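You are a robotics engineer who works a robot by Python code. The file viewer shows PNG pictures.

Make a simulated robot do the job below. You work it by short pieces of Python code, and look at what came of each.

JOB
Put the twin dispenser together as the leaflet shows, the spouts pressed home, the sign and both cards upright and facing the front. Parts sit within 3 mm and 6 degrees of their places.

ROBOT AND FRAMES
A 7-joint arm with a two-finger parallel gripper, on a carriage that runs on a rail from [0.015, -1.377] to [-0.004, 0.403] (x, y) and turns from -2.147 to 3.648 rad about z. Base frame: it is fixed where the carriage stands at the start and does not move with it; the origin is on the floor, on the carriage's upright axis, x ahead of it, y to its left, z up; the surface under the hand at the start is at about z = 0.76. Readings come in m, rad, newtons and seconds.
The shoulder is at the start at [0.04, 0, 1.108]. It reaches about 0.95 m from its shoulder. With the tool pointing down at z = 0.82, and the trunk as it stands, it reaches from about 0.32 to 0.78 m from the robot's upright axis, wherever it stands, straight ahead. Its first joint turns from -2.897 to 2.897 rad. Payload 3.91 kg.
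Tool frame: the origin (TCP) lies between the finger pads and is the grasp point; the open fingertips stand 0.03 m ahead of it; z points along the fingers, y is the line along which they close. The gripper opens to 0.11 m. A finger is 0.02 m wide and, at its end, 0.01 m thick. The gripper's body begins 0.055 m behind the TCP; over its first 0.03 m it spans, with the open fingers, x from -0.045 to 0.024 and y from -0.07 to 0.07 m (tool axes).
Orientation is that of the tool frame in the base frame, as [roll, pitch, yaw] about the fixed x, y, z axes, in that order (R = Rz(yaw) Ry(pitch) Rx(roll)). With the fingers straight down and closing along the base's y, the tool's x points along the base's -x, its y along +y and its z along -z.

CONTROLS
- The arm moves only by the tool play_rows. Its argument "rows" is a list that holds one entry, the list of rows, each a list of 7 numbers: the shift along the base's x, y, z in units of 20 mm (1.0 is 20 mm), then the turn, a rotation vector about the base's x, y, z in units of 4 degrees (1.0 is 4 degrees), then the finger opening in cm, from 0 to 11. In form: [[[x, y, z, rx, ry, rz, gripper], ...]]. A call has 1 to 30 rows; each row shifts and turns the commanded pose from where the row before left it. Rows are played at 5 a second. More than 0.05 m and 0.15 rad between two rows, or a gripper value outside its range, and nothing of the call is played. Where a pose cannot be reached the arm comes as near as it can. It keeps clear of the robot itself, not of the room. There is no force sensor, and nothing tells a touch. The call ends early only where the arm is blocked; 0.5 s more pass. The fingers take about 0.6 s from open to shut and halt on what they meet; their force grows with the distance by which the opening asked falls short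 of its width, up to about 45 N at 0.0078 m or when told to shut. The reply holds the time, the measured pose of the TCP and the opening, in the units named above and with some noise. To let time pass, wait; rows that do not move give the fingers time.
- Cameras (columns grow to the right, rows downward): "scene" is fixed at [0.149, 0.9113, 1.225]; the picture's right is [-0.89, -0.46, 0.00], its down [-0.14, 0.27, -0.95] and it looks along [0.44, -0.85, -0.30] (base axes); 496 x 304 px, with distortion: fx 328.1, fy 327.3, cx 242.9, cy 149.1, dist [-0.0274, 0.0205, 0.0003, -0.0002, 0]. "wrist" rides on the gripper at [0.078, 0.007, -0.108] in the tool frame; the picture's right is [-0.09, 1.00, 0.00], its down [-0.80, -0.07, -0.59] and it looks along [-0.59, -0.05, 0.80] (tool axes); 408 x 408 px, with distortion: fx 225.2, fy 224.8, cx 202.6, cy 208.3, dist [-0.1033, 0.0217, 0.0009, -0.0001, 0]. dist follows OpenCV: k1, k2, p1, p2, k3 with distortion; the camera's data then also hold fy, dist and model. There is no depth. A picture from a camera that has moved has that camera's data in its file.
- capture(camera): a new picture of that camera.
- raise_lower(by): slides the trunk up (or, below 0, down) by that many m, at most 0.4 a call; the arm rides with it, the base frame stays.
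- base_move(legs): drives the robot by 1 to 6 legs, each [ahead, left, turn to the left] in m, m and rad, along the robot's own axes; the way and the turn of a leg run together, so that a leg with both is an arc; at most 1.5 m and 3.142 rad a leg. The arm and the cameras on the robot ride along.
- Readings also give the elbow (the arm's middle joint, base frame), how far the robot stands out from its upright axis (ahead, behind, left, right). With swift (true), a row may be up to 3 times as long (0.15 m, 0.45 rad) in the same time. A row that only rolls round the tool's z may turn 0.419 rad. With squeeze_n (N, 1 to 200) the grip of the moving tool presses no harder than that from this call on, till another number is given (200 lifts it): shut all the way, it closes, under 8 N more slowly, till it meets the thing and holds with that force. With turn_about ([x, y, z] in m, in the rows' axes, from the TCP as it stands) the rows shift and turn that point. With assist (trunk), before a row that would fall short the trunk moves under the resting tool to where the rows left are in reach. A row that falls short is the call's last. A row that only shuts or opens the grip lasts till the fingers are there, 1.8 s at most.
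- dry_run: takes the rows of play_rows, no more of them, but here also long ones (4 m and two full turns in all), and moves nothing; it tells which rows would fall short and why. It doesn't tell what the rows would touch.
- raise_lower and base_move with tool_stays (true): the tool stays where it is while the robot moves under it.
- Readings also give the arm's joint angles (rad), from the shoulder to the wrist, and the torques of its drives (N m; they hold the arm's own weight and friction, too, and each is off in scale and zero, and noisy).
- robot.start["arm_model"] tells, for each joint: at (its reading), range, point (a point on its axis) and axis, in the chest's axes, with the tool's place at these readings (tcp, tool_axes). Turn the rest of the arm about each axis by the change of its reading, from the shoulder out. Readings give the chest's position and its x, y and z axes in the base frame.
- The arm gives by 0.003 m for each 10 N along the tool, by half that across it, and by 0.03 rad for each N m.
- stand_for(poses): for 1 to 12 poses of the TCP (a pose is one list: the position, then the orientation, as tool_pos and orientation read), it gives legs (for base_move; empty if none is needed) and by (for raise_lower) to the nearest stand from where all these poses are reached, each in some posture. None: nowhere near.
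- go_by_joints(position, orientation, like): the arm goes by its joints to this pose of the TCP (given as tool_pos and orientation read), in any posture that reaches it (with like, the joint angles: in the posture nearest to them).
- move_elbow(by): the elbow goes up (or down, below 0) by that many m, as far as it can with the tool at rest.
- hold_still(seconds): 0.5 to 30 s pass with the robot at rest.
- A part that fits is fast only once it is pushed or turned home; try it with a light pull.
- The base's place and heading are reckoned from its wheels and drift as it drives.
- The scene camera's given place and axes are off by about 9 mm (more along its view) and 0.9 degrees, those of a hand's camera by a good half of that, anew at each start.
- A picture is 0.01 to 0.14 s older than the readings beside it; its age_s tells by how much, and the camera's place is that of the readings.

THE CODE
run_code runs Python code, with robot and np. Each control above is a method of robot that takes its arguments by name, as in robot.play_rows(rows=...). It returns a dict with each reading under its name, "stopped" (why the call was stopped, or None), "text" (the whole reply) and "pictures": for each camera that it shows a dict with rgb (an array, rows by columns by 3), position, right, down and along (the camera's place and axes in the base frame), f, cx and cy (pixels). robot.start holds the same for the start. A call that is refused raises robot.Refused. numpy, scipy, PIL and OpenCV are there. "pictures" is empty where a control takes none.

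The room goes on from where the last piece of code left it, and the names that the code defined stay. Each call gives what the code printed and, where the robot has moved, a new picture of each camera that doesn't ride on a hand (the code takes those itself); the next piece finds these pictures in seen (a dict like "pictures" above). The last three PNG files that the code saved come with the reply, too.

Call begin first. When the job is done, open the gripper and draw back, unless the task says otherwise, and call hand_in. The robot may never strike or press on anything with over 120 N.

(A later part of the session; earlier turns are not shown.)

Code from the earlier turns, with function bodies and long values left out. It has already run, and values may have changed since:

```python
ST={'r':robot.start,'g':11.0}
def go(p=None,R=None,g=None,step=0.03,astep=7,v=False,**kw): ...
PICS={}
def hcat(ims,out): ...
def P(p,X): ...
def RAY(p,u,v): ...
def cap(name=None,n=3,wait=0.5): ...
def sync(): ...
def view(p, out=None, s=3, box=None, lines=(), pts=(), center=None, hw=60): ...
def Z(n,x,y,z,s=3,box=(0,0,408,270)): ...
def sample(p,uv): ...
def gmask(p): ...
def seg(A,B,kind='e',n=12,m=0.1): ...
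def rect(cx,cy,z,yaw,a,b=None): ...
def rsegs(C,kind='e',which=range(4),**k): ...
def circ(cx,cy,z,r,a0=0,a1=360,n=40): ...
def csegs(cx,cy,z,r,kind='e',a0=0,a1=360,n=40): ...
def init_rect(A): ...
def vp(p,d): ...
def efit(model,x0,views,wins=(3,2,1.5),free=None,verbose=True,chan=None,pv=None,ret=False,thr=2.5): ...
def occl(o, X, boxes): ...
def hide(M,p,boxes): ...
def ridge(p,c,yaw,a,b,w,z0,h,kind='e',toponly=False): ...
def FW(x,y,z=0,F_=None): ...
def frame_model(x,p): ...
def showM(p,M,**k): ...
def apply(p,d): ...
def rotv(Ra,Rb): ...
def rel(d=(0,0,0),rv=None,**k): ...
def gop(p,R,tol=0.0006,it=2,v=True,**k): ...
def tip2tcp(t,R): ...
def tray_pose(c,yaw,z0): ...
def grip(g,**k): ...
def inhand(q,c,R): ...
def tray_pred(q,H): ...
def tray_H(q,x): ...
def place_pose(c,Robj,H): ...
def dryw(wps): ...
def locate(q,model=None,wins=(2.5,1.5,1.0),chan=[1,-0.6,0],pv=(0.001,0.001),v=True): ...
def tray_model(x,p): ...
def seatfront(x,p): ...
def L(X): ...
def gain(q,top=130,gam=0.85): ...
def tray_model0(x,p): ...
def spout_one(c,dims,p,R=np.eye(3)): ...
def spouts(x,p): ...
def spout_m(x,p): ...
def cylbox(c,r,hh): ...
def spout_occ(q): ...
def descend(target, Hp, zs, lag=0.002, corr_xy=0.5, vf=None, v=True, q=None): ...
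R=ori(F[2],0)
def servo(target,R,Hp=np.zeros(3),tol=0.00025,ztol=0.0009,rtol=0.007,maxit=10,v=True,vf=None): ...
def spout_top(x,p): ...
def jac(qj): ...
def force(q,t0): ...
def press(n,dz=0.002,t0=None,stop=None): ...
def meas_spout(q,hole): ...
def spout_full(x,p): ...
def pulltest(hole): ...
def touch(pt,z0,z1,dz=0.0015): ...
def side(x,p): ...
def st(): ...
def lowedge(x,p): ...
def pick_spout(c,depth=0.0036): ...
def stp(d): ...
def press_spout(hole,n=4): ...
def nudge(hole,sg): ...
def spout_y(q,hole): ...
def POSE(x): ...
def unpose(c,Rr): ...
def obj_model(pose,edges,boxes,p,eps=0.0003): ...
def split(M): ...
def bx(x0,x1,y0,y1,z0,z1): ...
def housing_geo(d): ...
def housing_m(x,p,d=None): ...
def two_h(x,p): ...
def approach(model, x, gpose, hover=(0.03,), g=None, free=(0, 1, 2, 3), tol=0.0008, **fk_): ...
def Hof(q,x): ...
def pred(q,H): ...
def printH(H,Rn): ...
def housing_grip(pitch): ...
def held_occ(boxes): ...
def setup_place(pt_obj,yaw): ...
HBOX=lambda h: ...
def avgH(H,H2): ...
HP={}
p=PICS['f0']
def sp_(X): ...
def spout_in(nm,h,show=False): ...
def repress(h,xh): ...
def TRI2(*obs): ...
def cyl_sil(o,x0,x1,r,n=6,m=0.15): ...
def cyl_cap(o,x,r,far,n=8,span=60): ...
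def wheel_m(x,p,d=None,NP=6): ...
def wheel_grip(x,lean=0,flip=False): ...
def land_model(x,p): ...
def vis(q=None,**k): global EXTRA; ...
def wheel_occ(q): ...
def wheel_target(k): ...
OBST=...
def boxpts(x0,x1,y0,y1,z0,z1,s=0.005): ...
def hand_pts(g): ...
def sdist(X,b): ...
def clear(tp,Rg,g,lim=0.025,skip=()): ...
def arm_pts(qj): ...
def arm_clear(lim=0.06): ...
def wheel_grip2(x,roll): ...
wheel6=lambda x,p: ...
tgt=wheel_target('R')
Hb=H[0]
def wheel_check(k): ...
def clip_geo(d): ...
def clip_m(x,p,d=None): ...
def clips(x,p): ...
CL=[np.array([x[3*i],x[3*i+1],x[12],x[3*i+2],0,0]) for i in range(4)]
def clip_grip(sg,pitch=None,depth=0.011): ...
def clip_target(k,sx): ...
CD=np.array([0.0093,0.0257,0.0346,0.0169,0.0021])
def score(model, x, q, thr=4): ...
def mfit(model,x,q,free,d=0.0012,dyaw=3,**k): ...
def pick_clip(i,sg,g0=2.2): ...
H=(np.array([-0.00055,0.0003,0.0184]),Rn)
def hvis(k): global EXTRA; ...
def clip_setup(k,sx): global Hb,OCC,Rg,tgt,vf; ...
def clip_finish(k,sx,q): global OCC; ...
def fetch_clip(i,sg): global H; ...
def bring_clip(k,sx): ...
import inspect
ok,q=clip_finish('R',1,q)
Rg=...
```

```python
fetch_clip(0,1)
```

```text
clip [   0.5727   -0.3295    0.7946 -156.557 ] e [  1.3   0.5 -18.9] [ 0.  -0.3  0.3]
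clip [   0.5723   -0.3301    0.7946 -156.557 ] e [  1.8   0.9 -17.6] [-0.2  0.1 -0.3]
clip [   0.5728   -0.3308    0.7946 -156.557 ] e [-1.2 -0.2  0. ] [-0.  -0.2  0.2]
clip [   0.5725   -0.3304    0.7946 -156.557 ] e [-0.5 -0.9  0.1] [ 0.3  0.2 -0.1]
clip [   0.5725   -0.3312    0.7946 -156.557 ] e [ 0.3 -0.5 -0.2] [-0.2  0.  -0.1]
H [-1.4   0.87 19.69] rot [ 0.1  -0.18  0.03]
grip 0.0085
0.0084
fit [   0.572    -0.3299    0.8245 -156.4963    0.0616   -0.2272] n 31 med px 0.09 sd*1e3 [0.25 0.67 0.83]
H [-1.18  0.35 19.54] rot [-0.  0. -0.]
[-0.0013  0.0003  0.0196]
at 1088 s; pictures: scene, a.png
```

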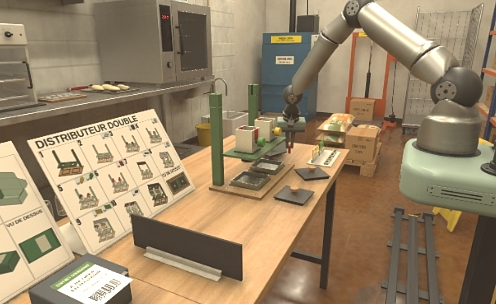

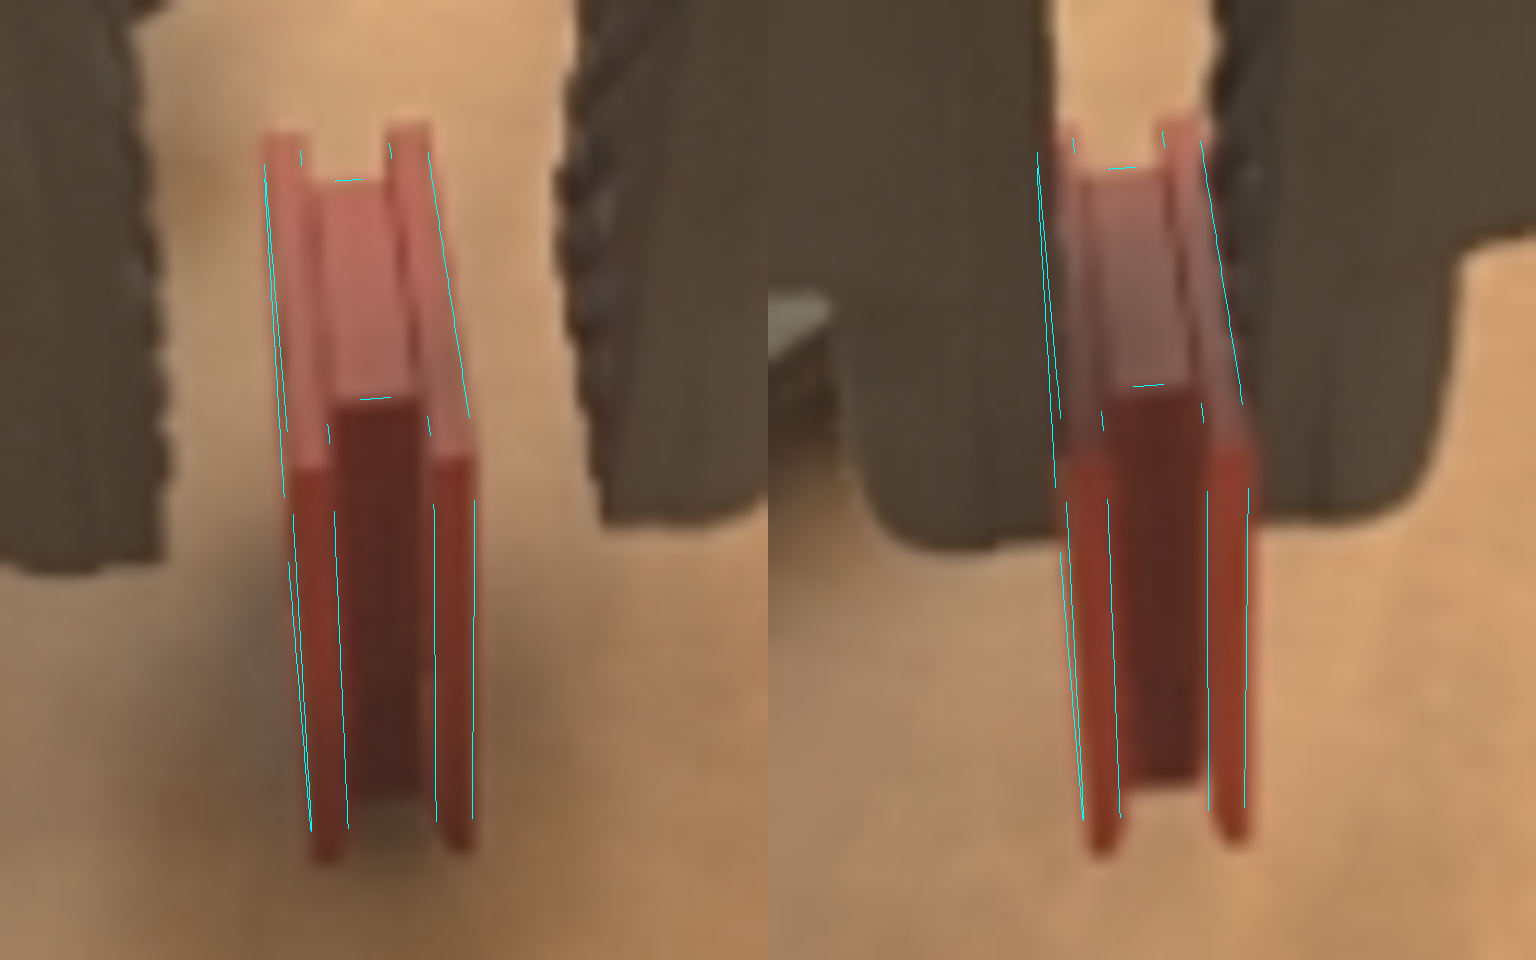

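```python
ok,q=bring_clip('R',-1)
```

```text
servo 0 [ 0.81 -0.97 -4.19] [-0.07 -0.1   0.32]
  servo 2 [ 0.26 -0.11  0.07] [-0.1  -0.11  0.24]
  down to 0.9636 at [-0.26  0.14 35.43] lag -0.6 rot [ 0.16  0.24 -0.46] tq [  1.54 -20.31  -8.47]
  down to 0.9621 at [-0.24  0.17 35.41] lag 0.9 rot [ 0.14  0.22 -0.48] tq [  1.58 -19.19  -7.67]
  down to 0.9606 at [-0.2   0.17 35.33] lag 2.3 rot [ 0.12  0.16 -0.48] tq [  1.35 -16.34  -6.3 ]
False
at 1103 s; pictures: scene, b.png
```

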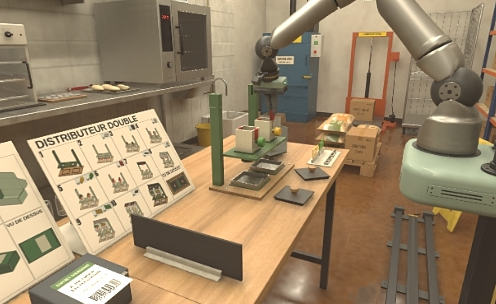

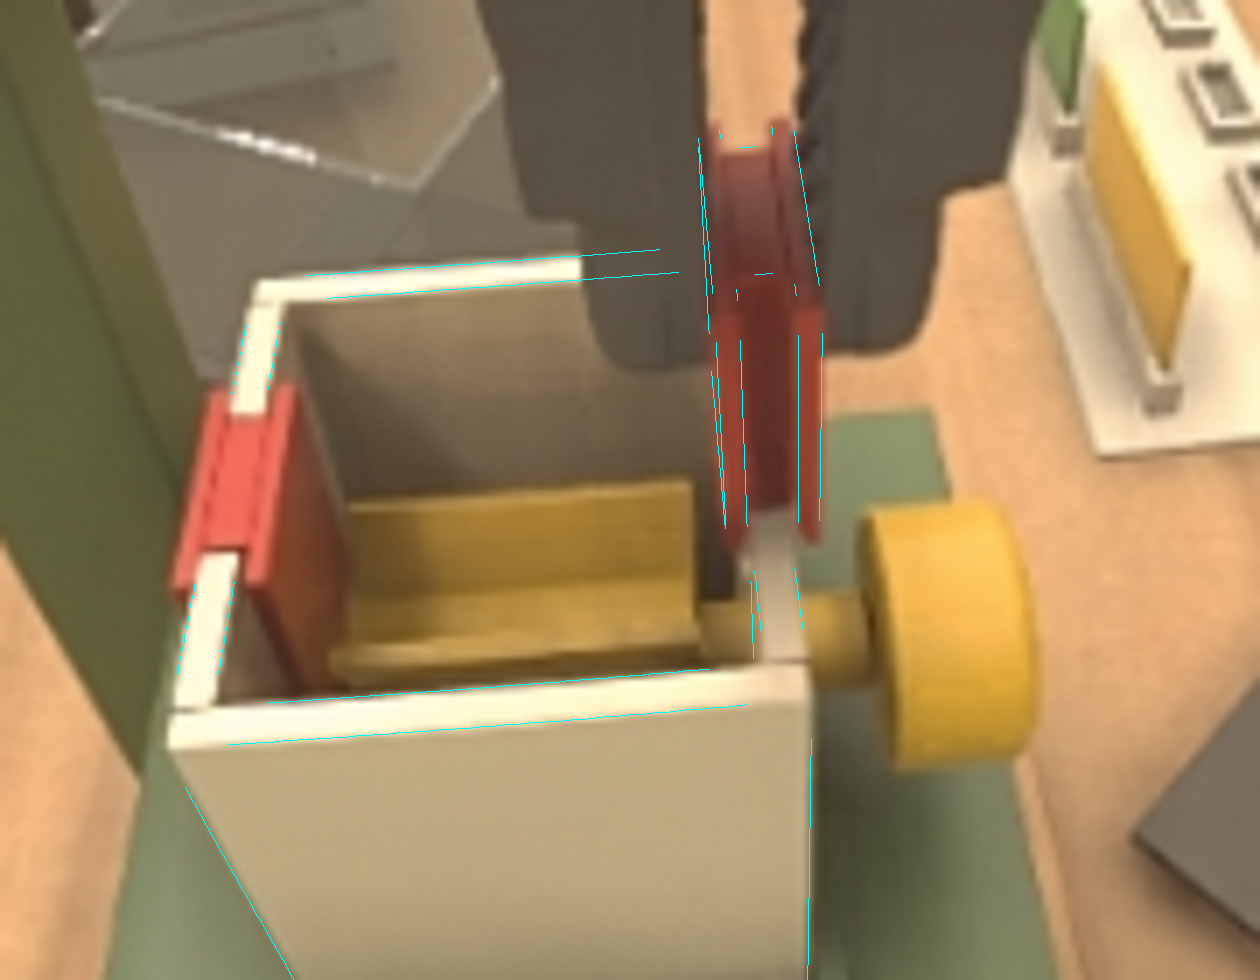

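```python
q=vf(cap(n=8)); x0=pred(q,H); print('pred',np.round(x0,4),'tgt',tgt,CD,HP['R'])
for dz in (-0.0005,0,0.0005):
    x=np.array(x0); x[2]=HP['R'][2]+CD[2]+dz
    x=efit(clip_m,x,[q],free=[0,1],thr=3,wins=(1.5,1),verbose=False); c,Rr=POSE(x); b=c+Rr@[0,0,-CD[2]]
    print(dz,'bottom rel',np.round((b-tgt)*1000,2), np.round(Hof(q,x)[0]*1000,2))
x=efit(clip_m,x0,[q],free=[0,1,2,3,4,5],thr=3,wins=(1.5,1),verbose=2); c,Rr=POSE(x); print(np.round((c+Rr@[0,0,-CD[2]]-tgt)*1000,2))
showM(q,[],s=20,center=tgt+[0,0.01,0.035],hw=(25,25),out='a.png')
```

```text
pred [   0.5843   -0.1661    0.9975 -179.5925   -0.0456   -0.0513] tgt [ 0.5844 -0.1663  0.9276] [0.0093 0.0257 0.0346 0.0169 0.0021] [ 0.6124 -0.1659  0.9626  0.7258  0.      0.    ]
-0.0005 bottom rel [-0.15 -0.3  34.5 ] [-1.56  0.35 20.56]
0 bottom rel [-0.1   0.17 35.  ] [-1.23  0.4  19.95]
0.0005 bottom rel [-0.07  0.53 35.5 ] [-1.02  0.44 19.38]
fit [   0.5844   -0.1664    0.9972 -178.3772    0.5994   -1.7648] n 28 med px 0.12 sd*1e3 [   0.18    1.29    1.34  526.9   402.07 1200.95]
[ 0.34  0.94 35.09]
at 1104 s; pictures: scene, a.png
```

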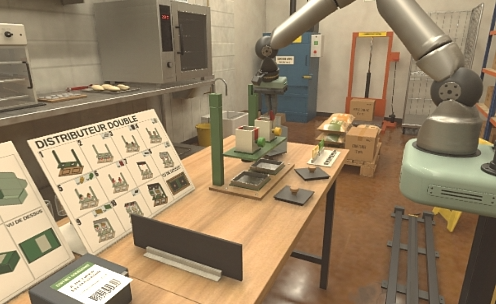

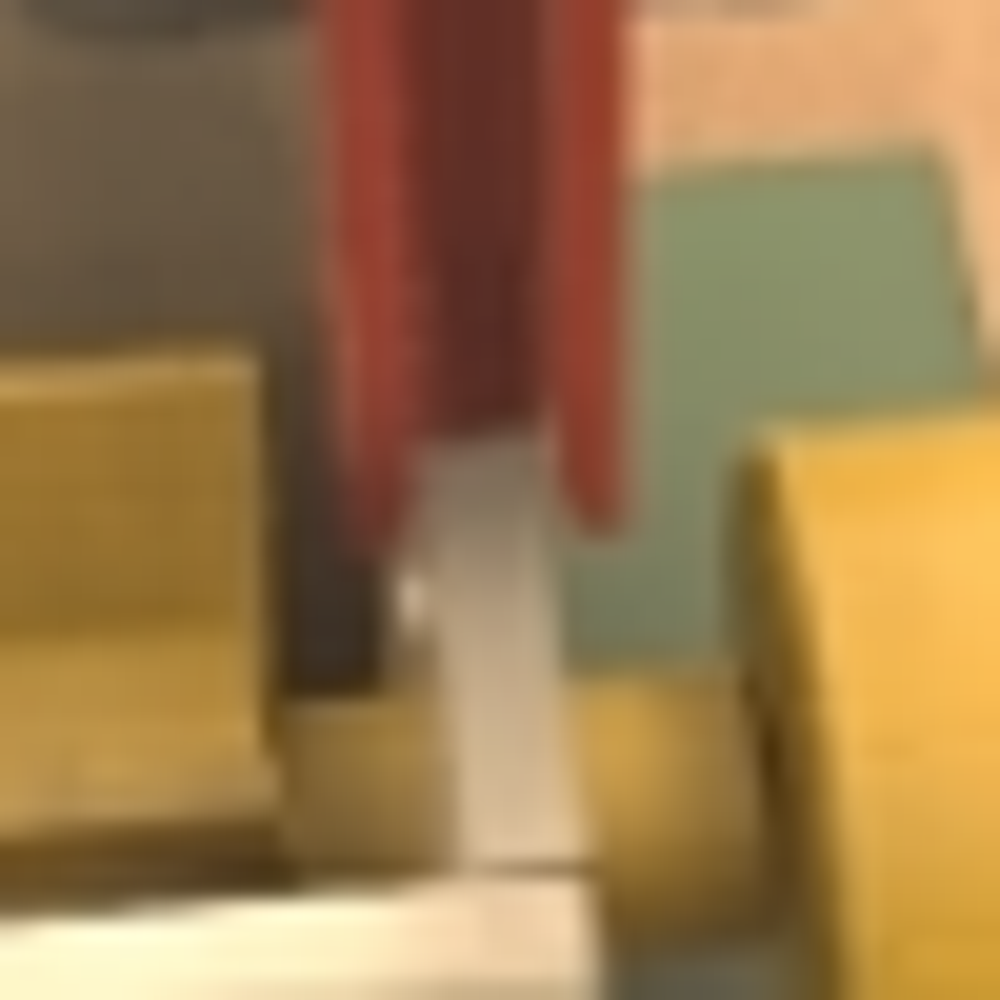

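```python
rel([0,0,0.004],step=0.004); tgt0=tgt.copy(); tgt=tgt0+[0.0001,-0.0005,0]
q=servo(tgt+[0,0,0.0372],Rg,Hb,tol=0.0003,vf=vf)
ok,q=descend(tgt,Hb,tgt[2]+np.array([0.036,0.0345,0.033,0.0315,0.030]),q=q,lag=0.0018,vf=vf); print(ok)
showM(q,[],s=20,center=tgt+[0,0.01,0.035],hw=(25,25),out='a.png')
```

```text
servo 0 [ 0.31 -0.75  0.73] [-0.09 -0.17  0.29]
  servo 1 [-0.12  0.11  0.72] [-0.15 -0.15  0.3 ]
  down to 0.9636 at [ 0.13 -0.07 36.5 ] lag 0.5 rot [ 0.21  0.26 -0.46] tq [  1.38 -20.64  -8.64]
  down to 0.9621 at [ 0.16 -0.1  34.98] lag 0.5 rot [ 0.12  0.31 -0.44] tq [  1.27 -20.7   -8.05]
  down to 0.9606 at [ 0.15 -0.04 33.94] lag 0.9 rot [ 0.15  0.25 -0.44] tq [  1.29 -20.97  -8.65]
  down to 0.9591 at [-0.3   0.72 31.9 ] lag 0.4 rot [ 0.14  0.26 -0.45] tq [  1.44 -20.82  -8.29]
  down to 0.9576 at [ 0.06 -0.11 30.87] lag 0.9 rot [ 0.18  0.29 -0.4 ] tq [  1.83 -20.8   -8.03]
True
at 1110 s; pictures: scene, a.png
```

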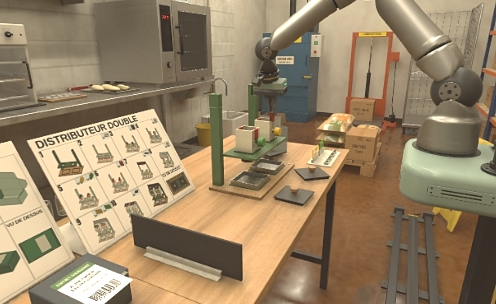

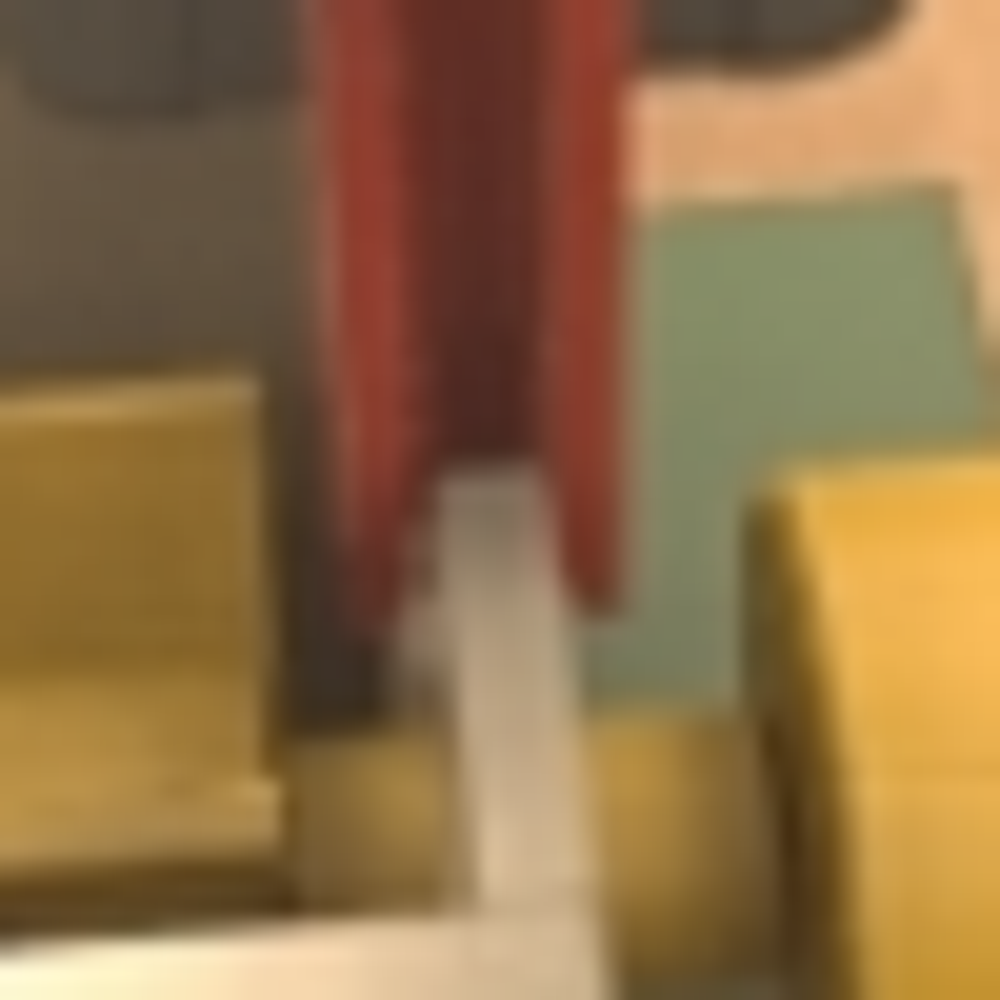

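```python
ok,q=clip_finish('R',-1,q); print(ok)
```

```text
down to 0.9536 at [-0.03 -0.03 26.15] lag 0.1 rot [ 0.12  0.32 -0.5 ] tq [  1.6  -21.06  -8.44]
  down to 0.9486 at [-0.66  0.51 20.56] lag -0.4 rot [ 0.15  0.26 -0.43] tq [  1.72 -20.81  -8.49]
  down to 0.9436 at [-0.64  0.33 15.74] lag -0.3 rot [ 0.13  0.22 -0.45] tq [  1.69 -21.01  -8.11]
  down to 0.9386 at [-0.11  0.74 10.8 ] lag -0.2 rot [ 0.19  0.28 -0.42] tq [  1.39 -21.48  -8.15]
  down to 0.9336 at [-0.1  -0.32  4.98] lag -1.0 rot [ 0.11  0.31 -0.43] tq [  1.33 -21.67  -8.26]
  down to 0.9306 at [-0.15 -0.21  2.61] lag -0.4 rot [ 0.16  0.29 -0.46] tq [  1.35 -20.85  -7.96]
  down to 0.9286 at [-0.08 -0.14  0.44] lag -0.6 rot [ 0.02  0.33 -0.46] tq [  1.06 -20.82  -8.75]
  down to 0.9268 at [-0.07 -0.04  0.43] lag 1.2 rot [ 0.13  0.29 -0.45] tq [  2.06 -20.8   -8.29]
True
fit [ 0.5846 -0.1668  0.9623  0.7258  0.      0.    ] n 48 med px 0.27 
clip top rel [0.12 0.   0.15]
True
at 1123 s; pictures: scene, a.png
```

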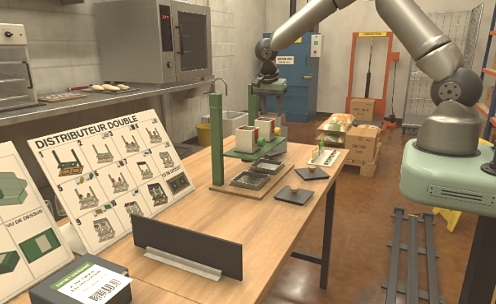

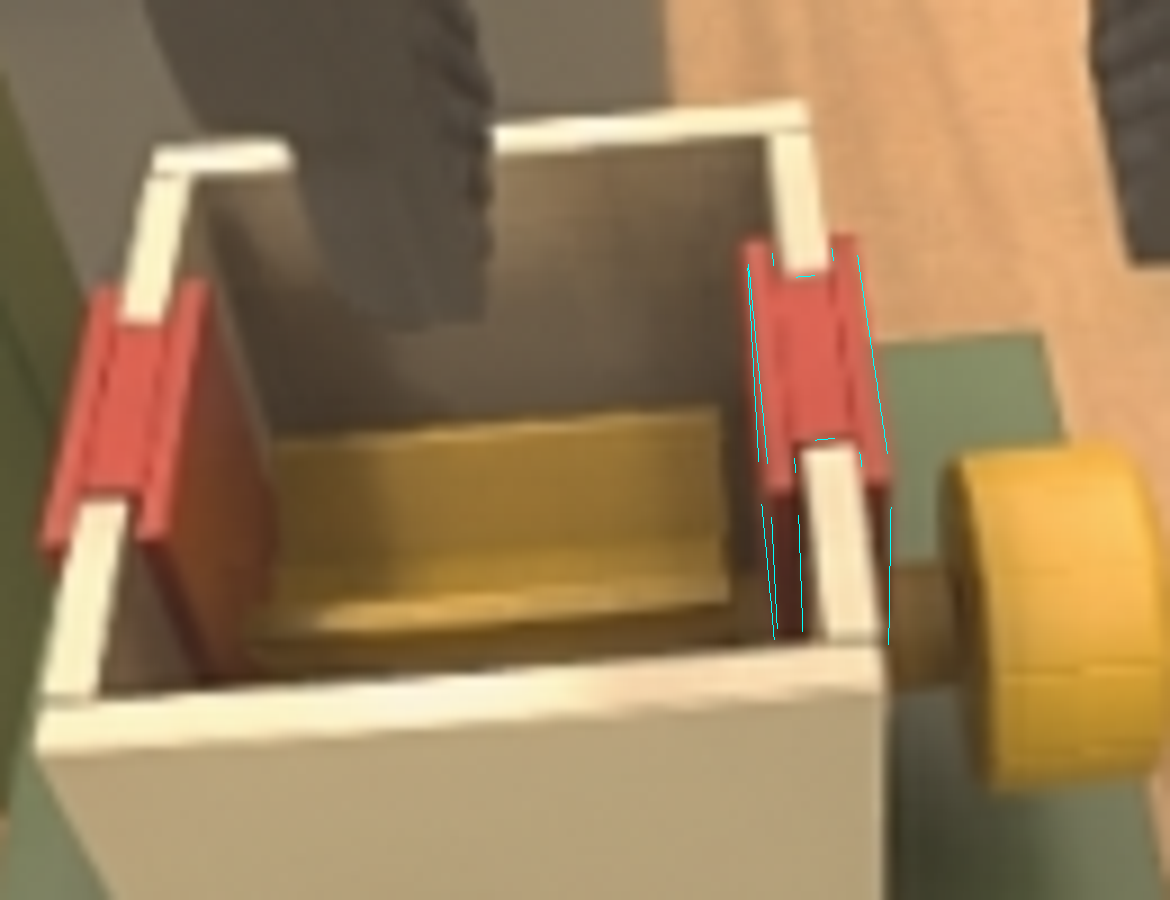

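```python
go([0.585,-0.165,1.06],ST['R'],g=4.5); go([0.58,-0.165,1.06],R); sync()
a=wheel_check('R'); go([0.6,-0.1,1.04],R); b=wheel_check('L'); hcat([b,a],'a.png')
```

```text
R wheel rel mm [ 1.02 -0.33  0.  ] [ 0.9  0.  -9. ]
R wheel rel mm [ 0.86 -0.41  0.  ] [ 0.9  0.  -6.9]
R wheel rel mm [ 0.87 -0.51  0.  ] [0.8 0.  1.9]
R wheel rel mm [ 0.87 -0.56  0.  ] [0.7 0.  6.1]
R wheel rel mm [ 0.91 -0.54  0.  ] [ 0.8  0.  10.4]
L wheel rel mm [ 0.27 -0.49  0.  ] [ 0.6  0.  12.4]
L wheel rel mm [ 0.2  -1.11  0.  ] [-0.2  0.  16.8]
L wheel rel mm [ 0.18 -0.91  0.  ] [ 0.   0.  22.8]
L wheel rel mm [ 0.15 -1.13  0.  ] [-0.2  0.  22.6]
L wheel rel mm [ 0.27 -0.29  0.  ] [ 0.7  0.  30.6]
at 1131 s; pictures: scene, a.png
```

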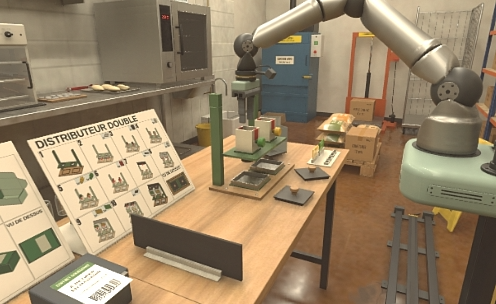

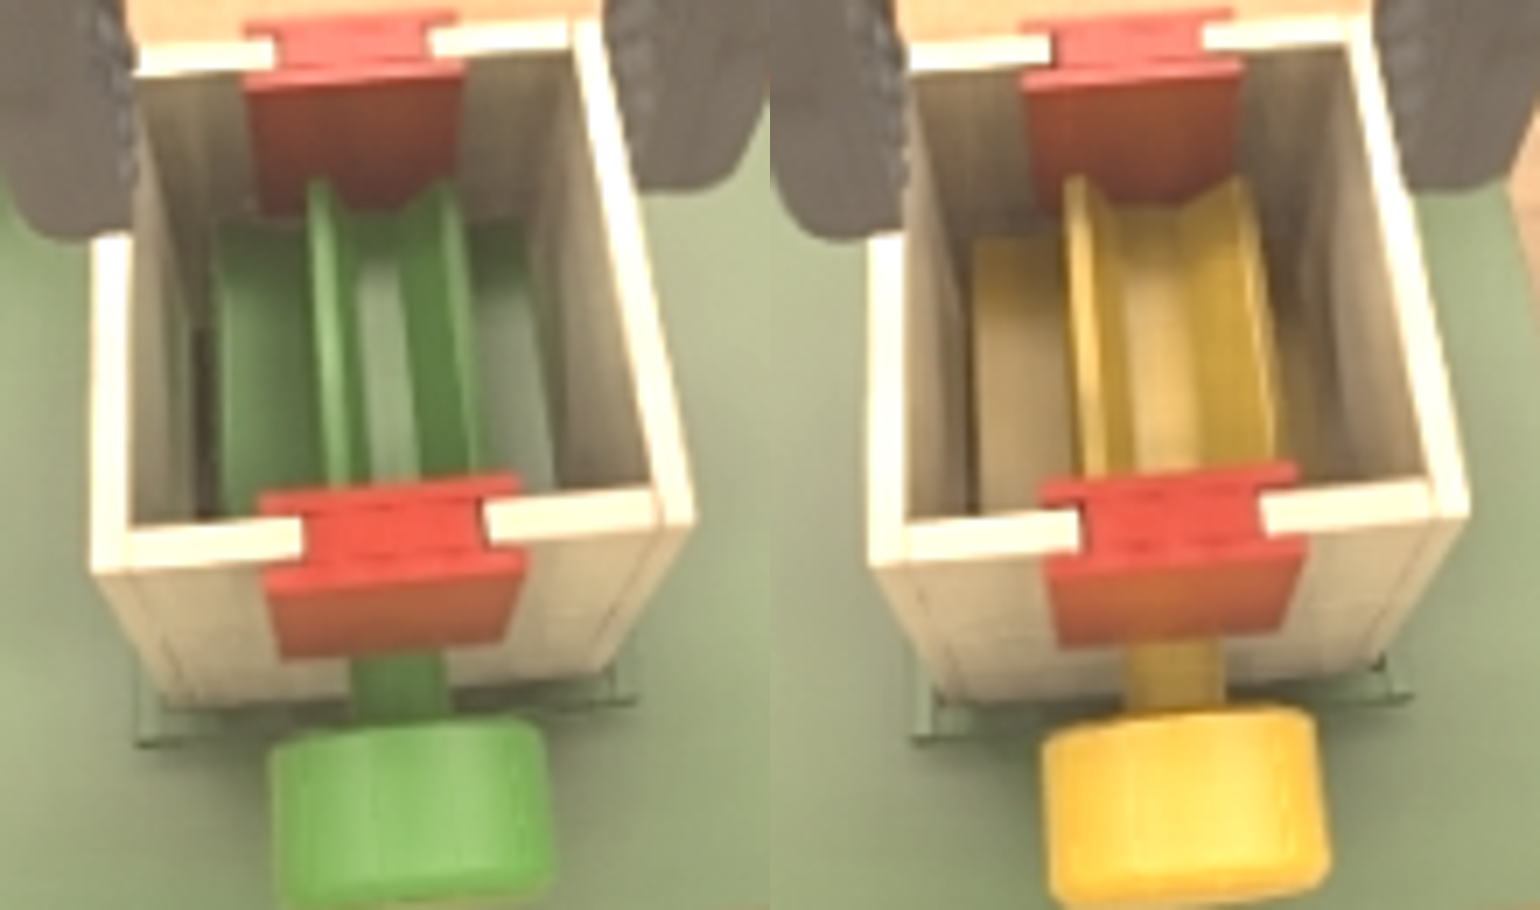

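```python
view('l3',out='a.png',s=4,box=(0,0,408,330)); view('l4',out='b.png',s=4,box=(0,0,408,330)); view('l2',out='c.png',s=4,box=(0,0,408,330))
```

```text
at 1131 s; pictures: a.png, b.png, c.png
```

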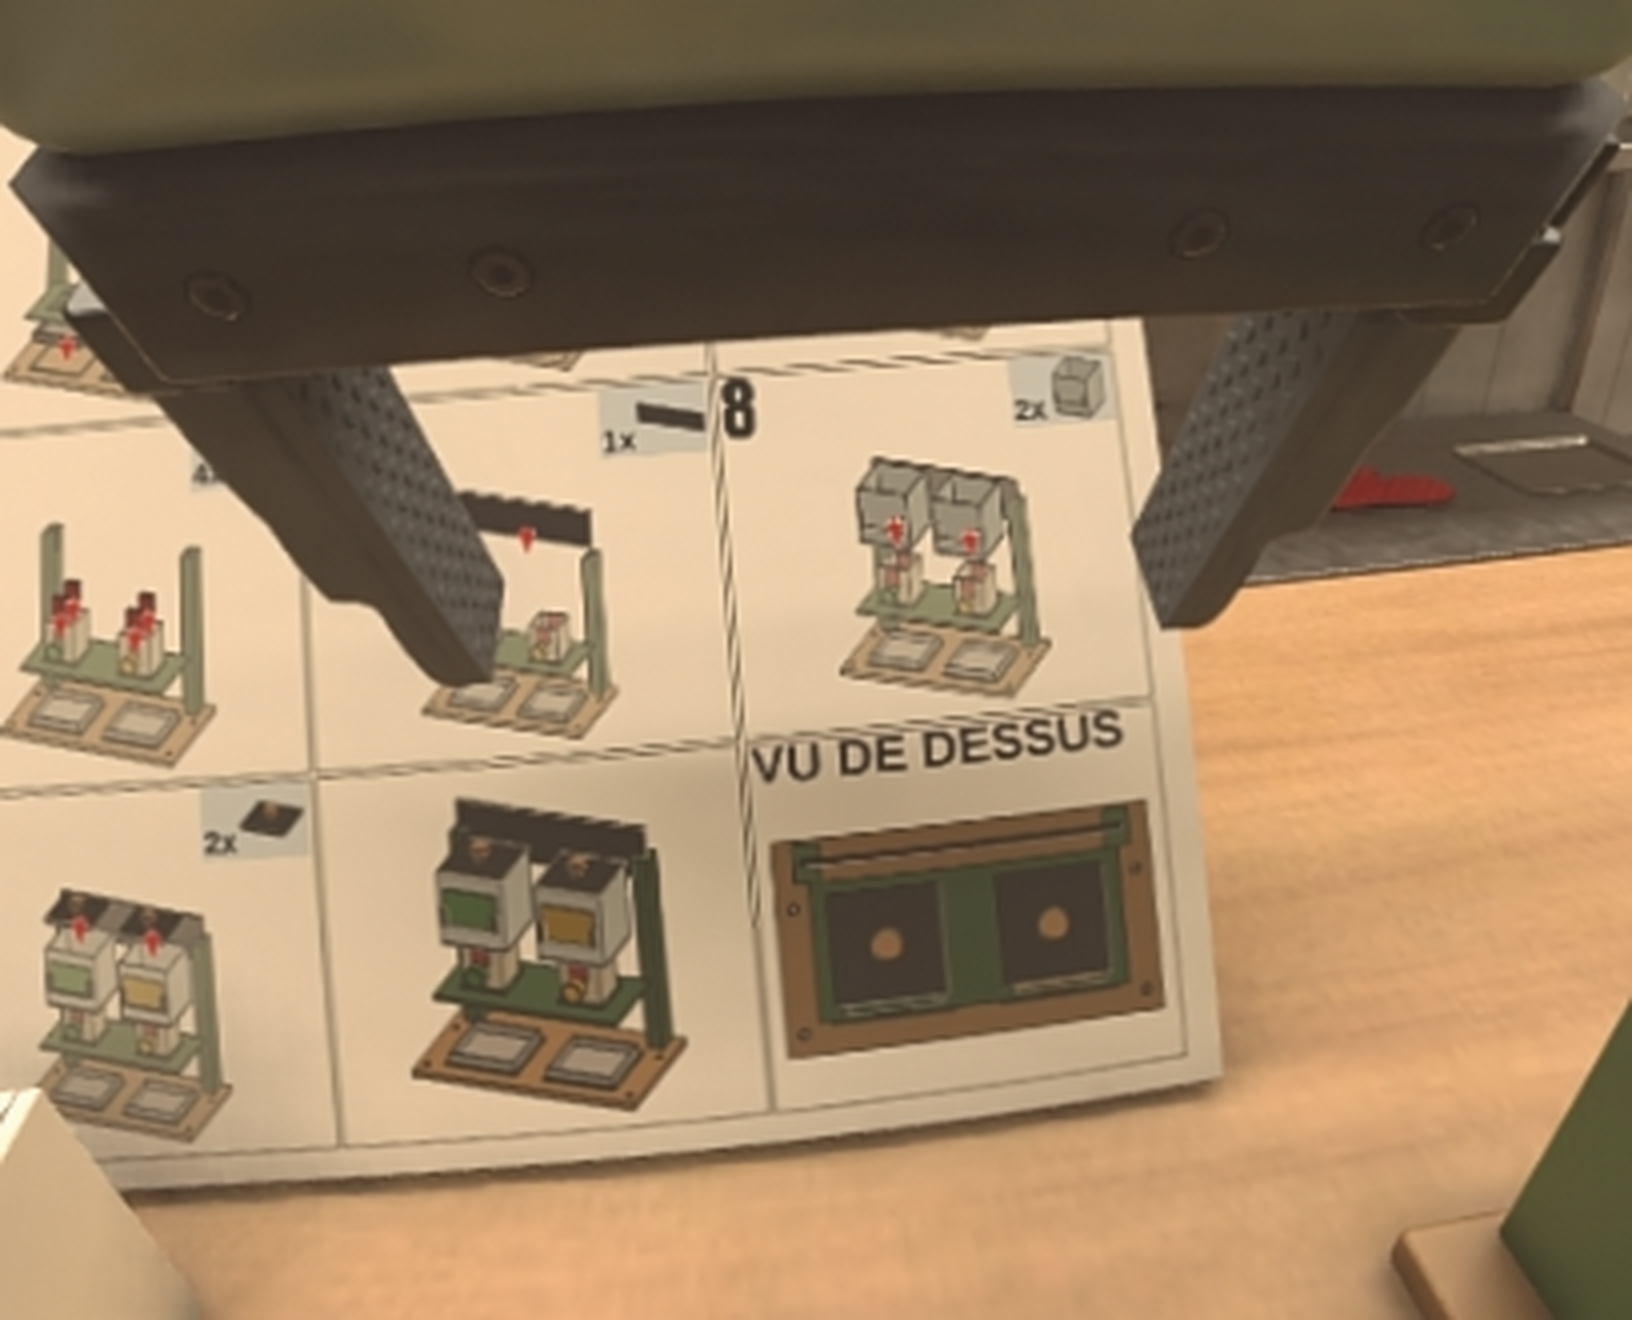

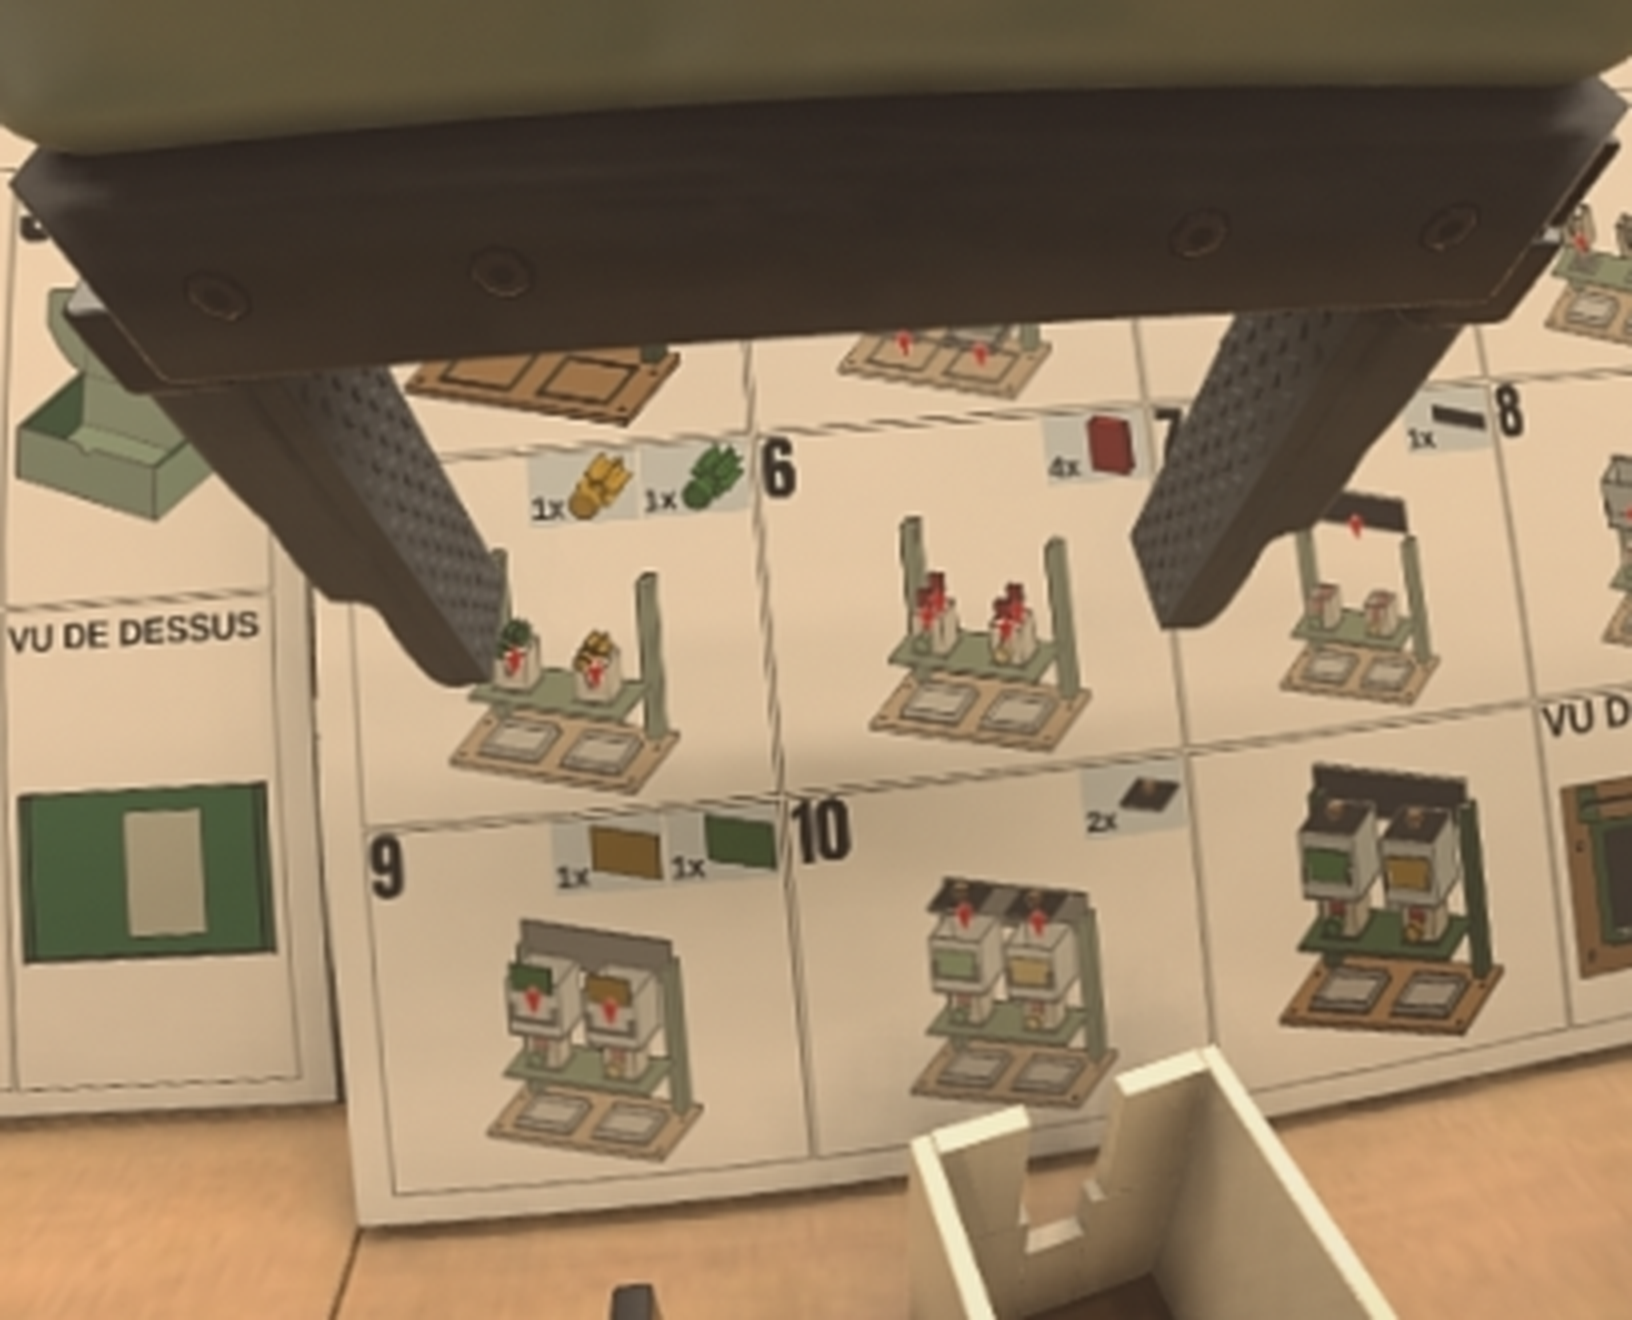

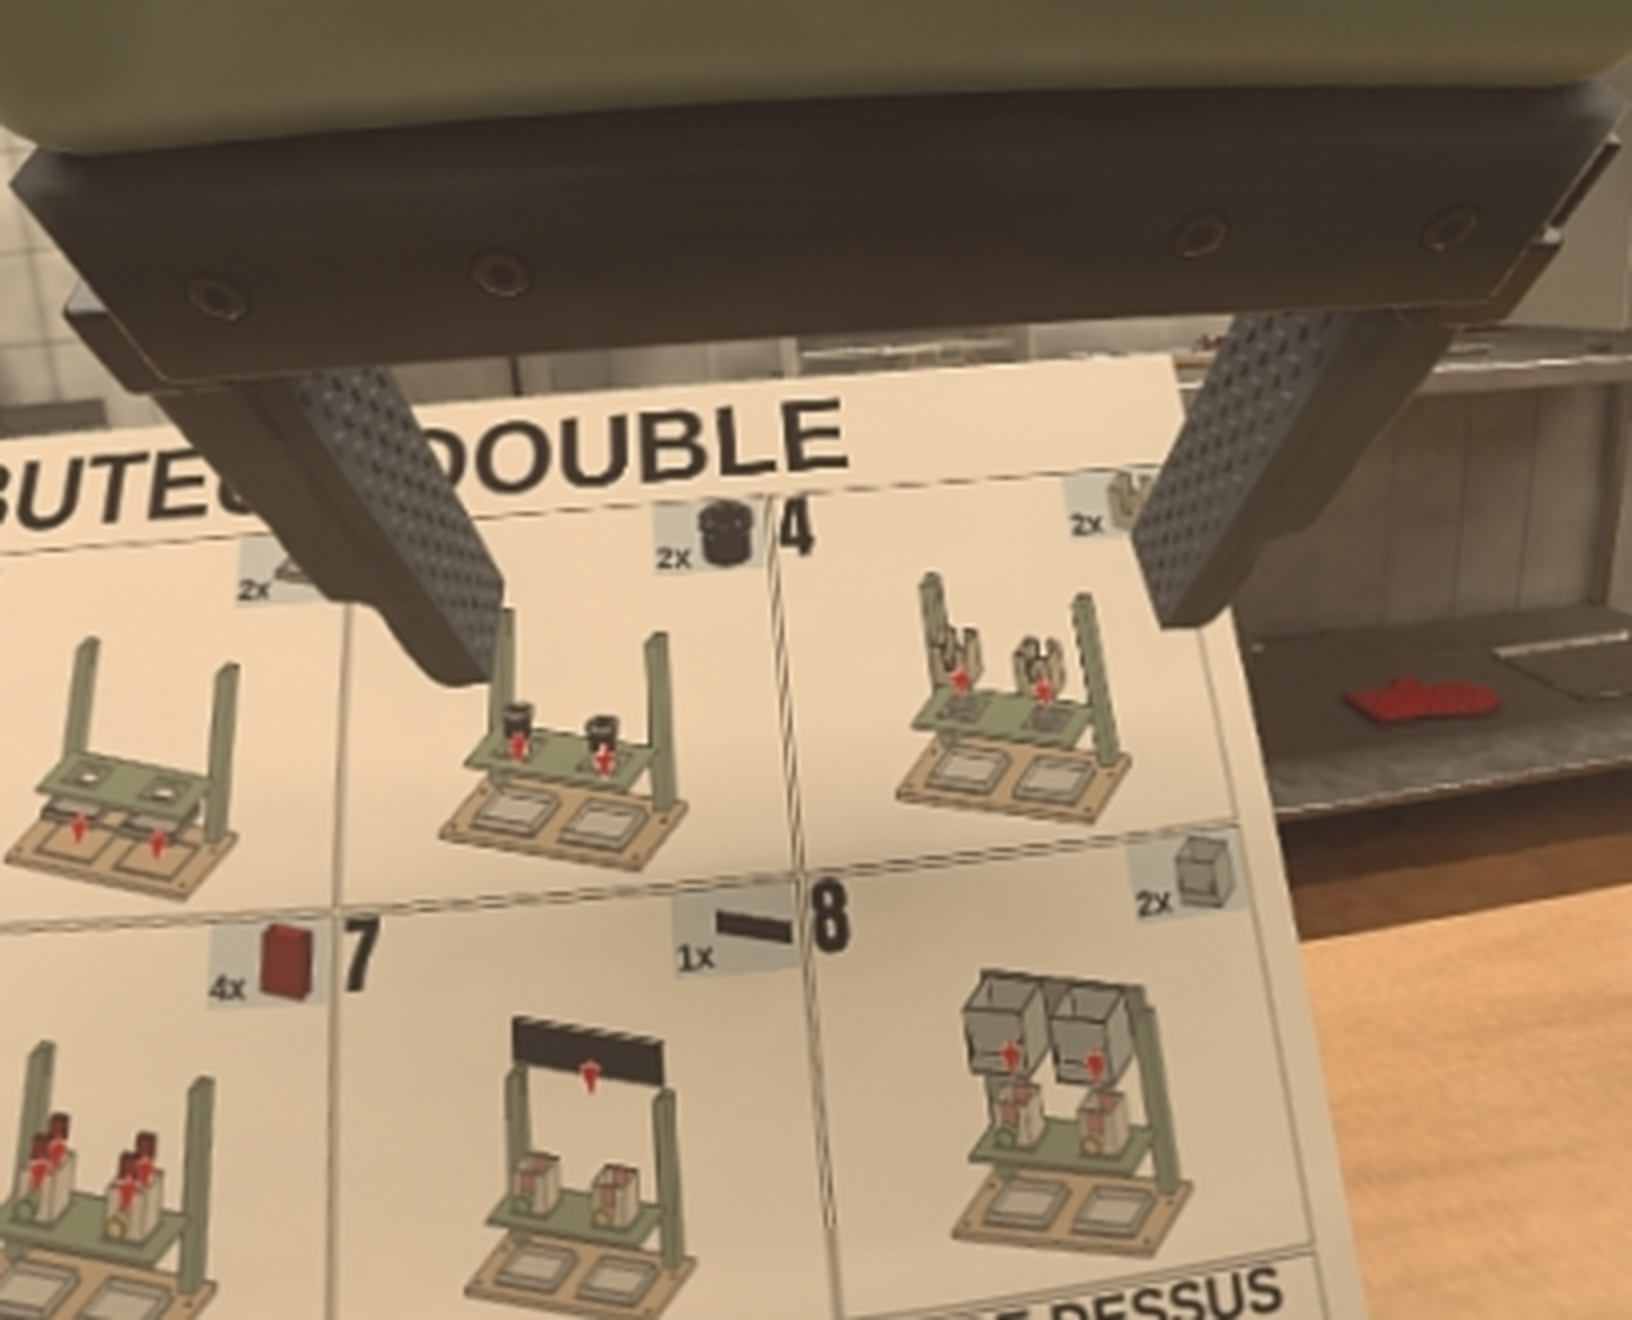

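```python
a=view('l4',s=22,box=(215,192,285,222)); a.save('a.png'); view('l1',out='b.png',s=4,box=(0,0,408,330))
p=PICS['l4']; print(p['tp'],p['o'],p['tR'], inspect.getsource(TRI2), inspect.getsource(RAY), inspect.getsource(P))
```

```text
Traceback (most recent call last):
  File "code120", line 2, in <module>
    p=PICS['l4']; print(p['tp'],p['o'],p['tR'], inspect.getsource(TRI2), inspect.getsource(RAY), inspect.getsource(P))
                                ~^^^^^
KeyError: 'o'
at 1131 s; pictures: a.png, b.png
```

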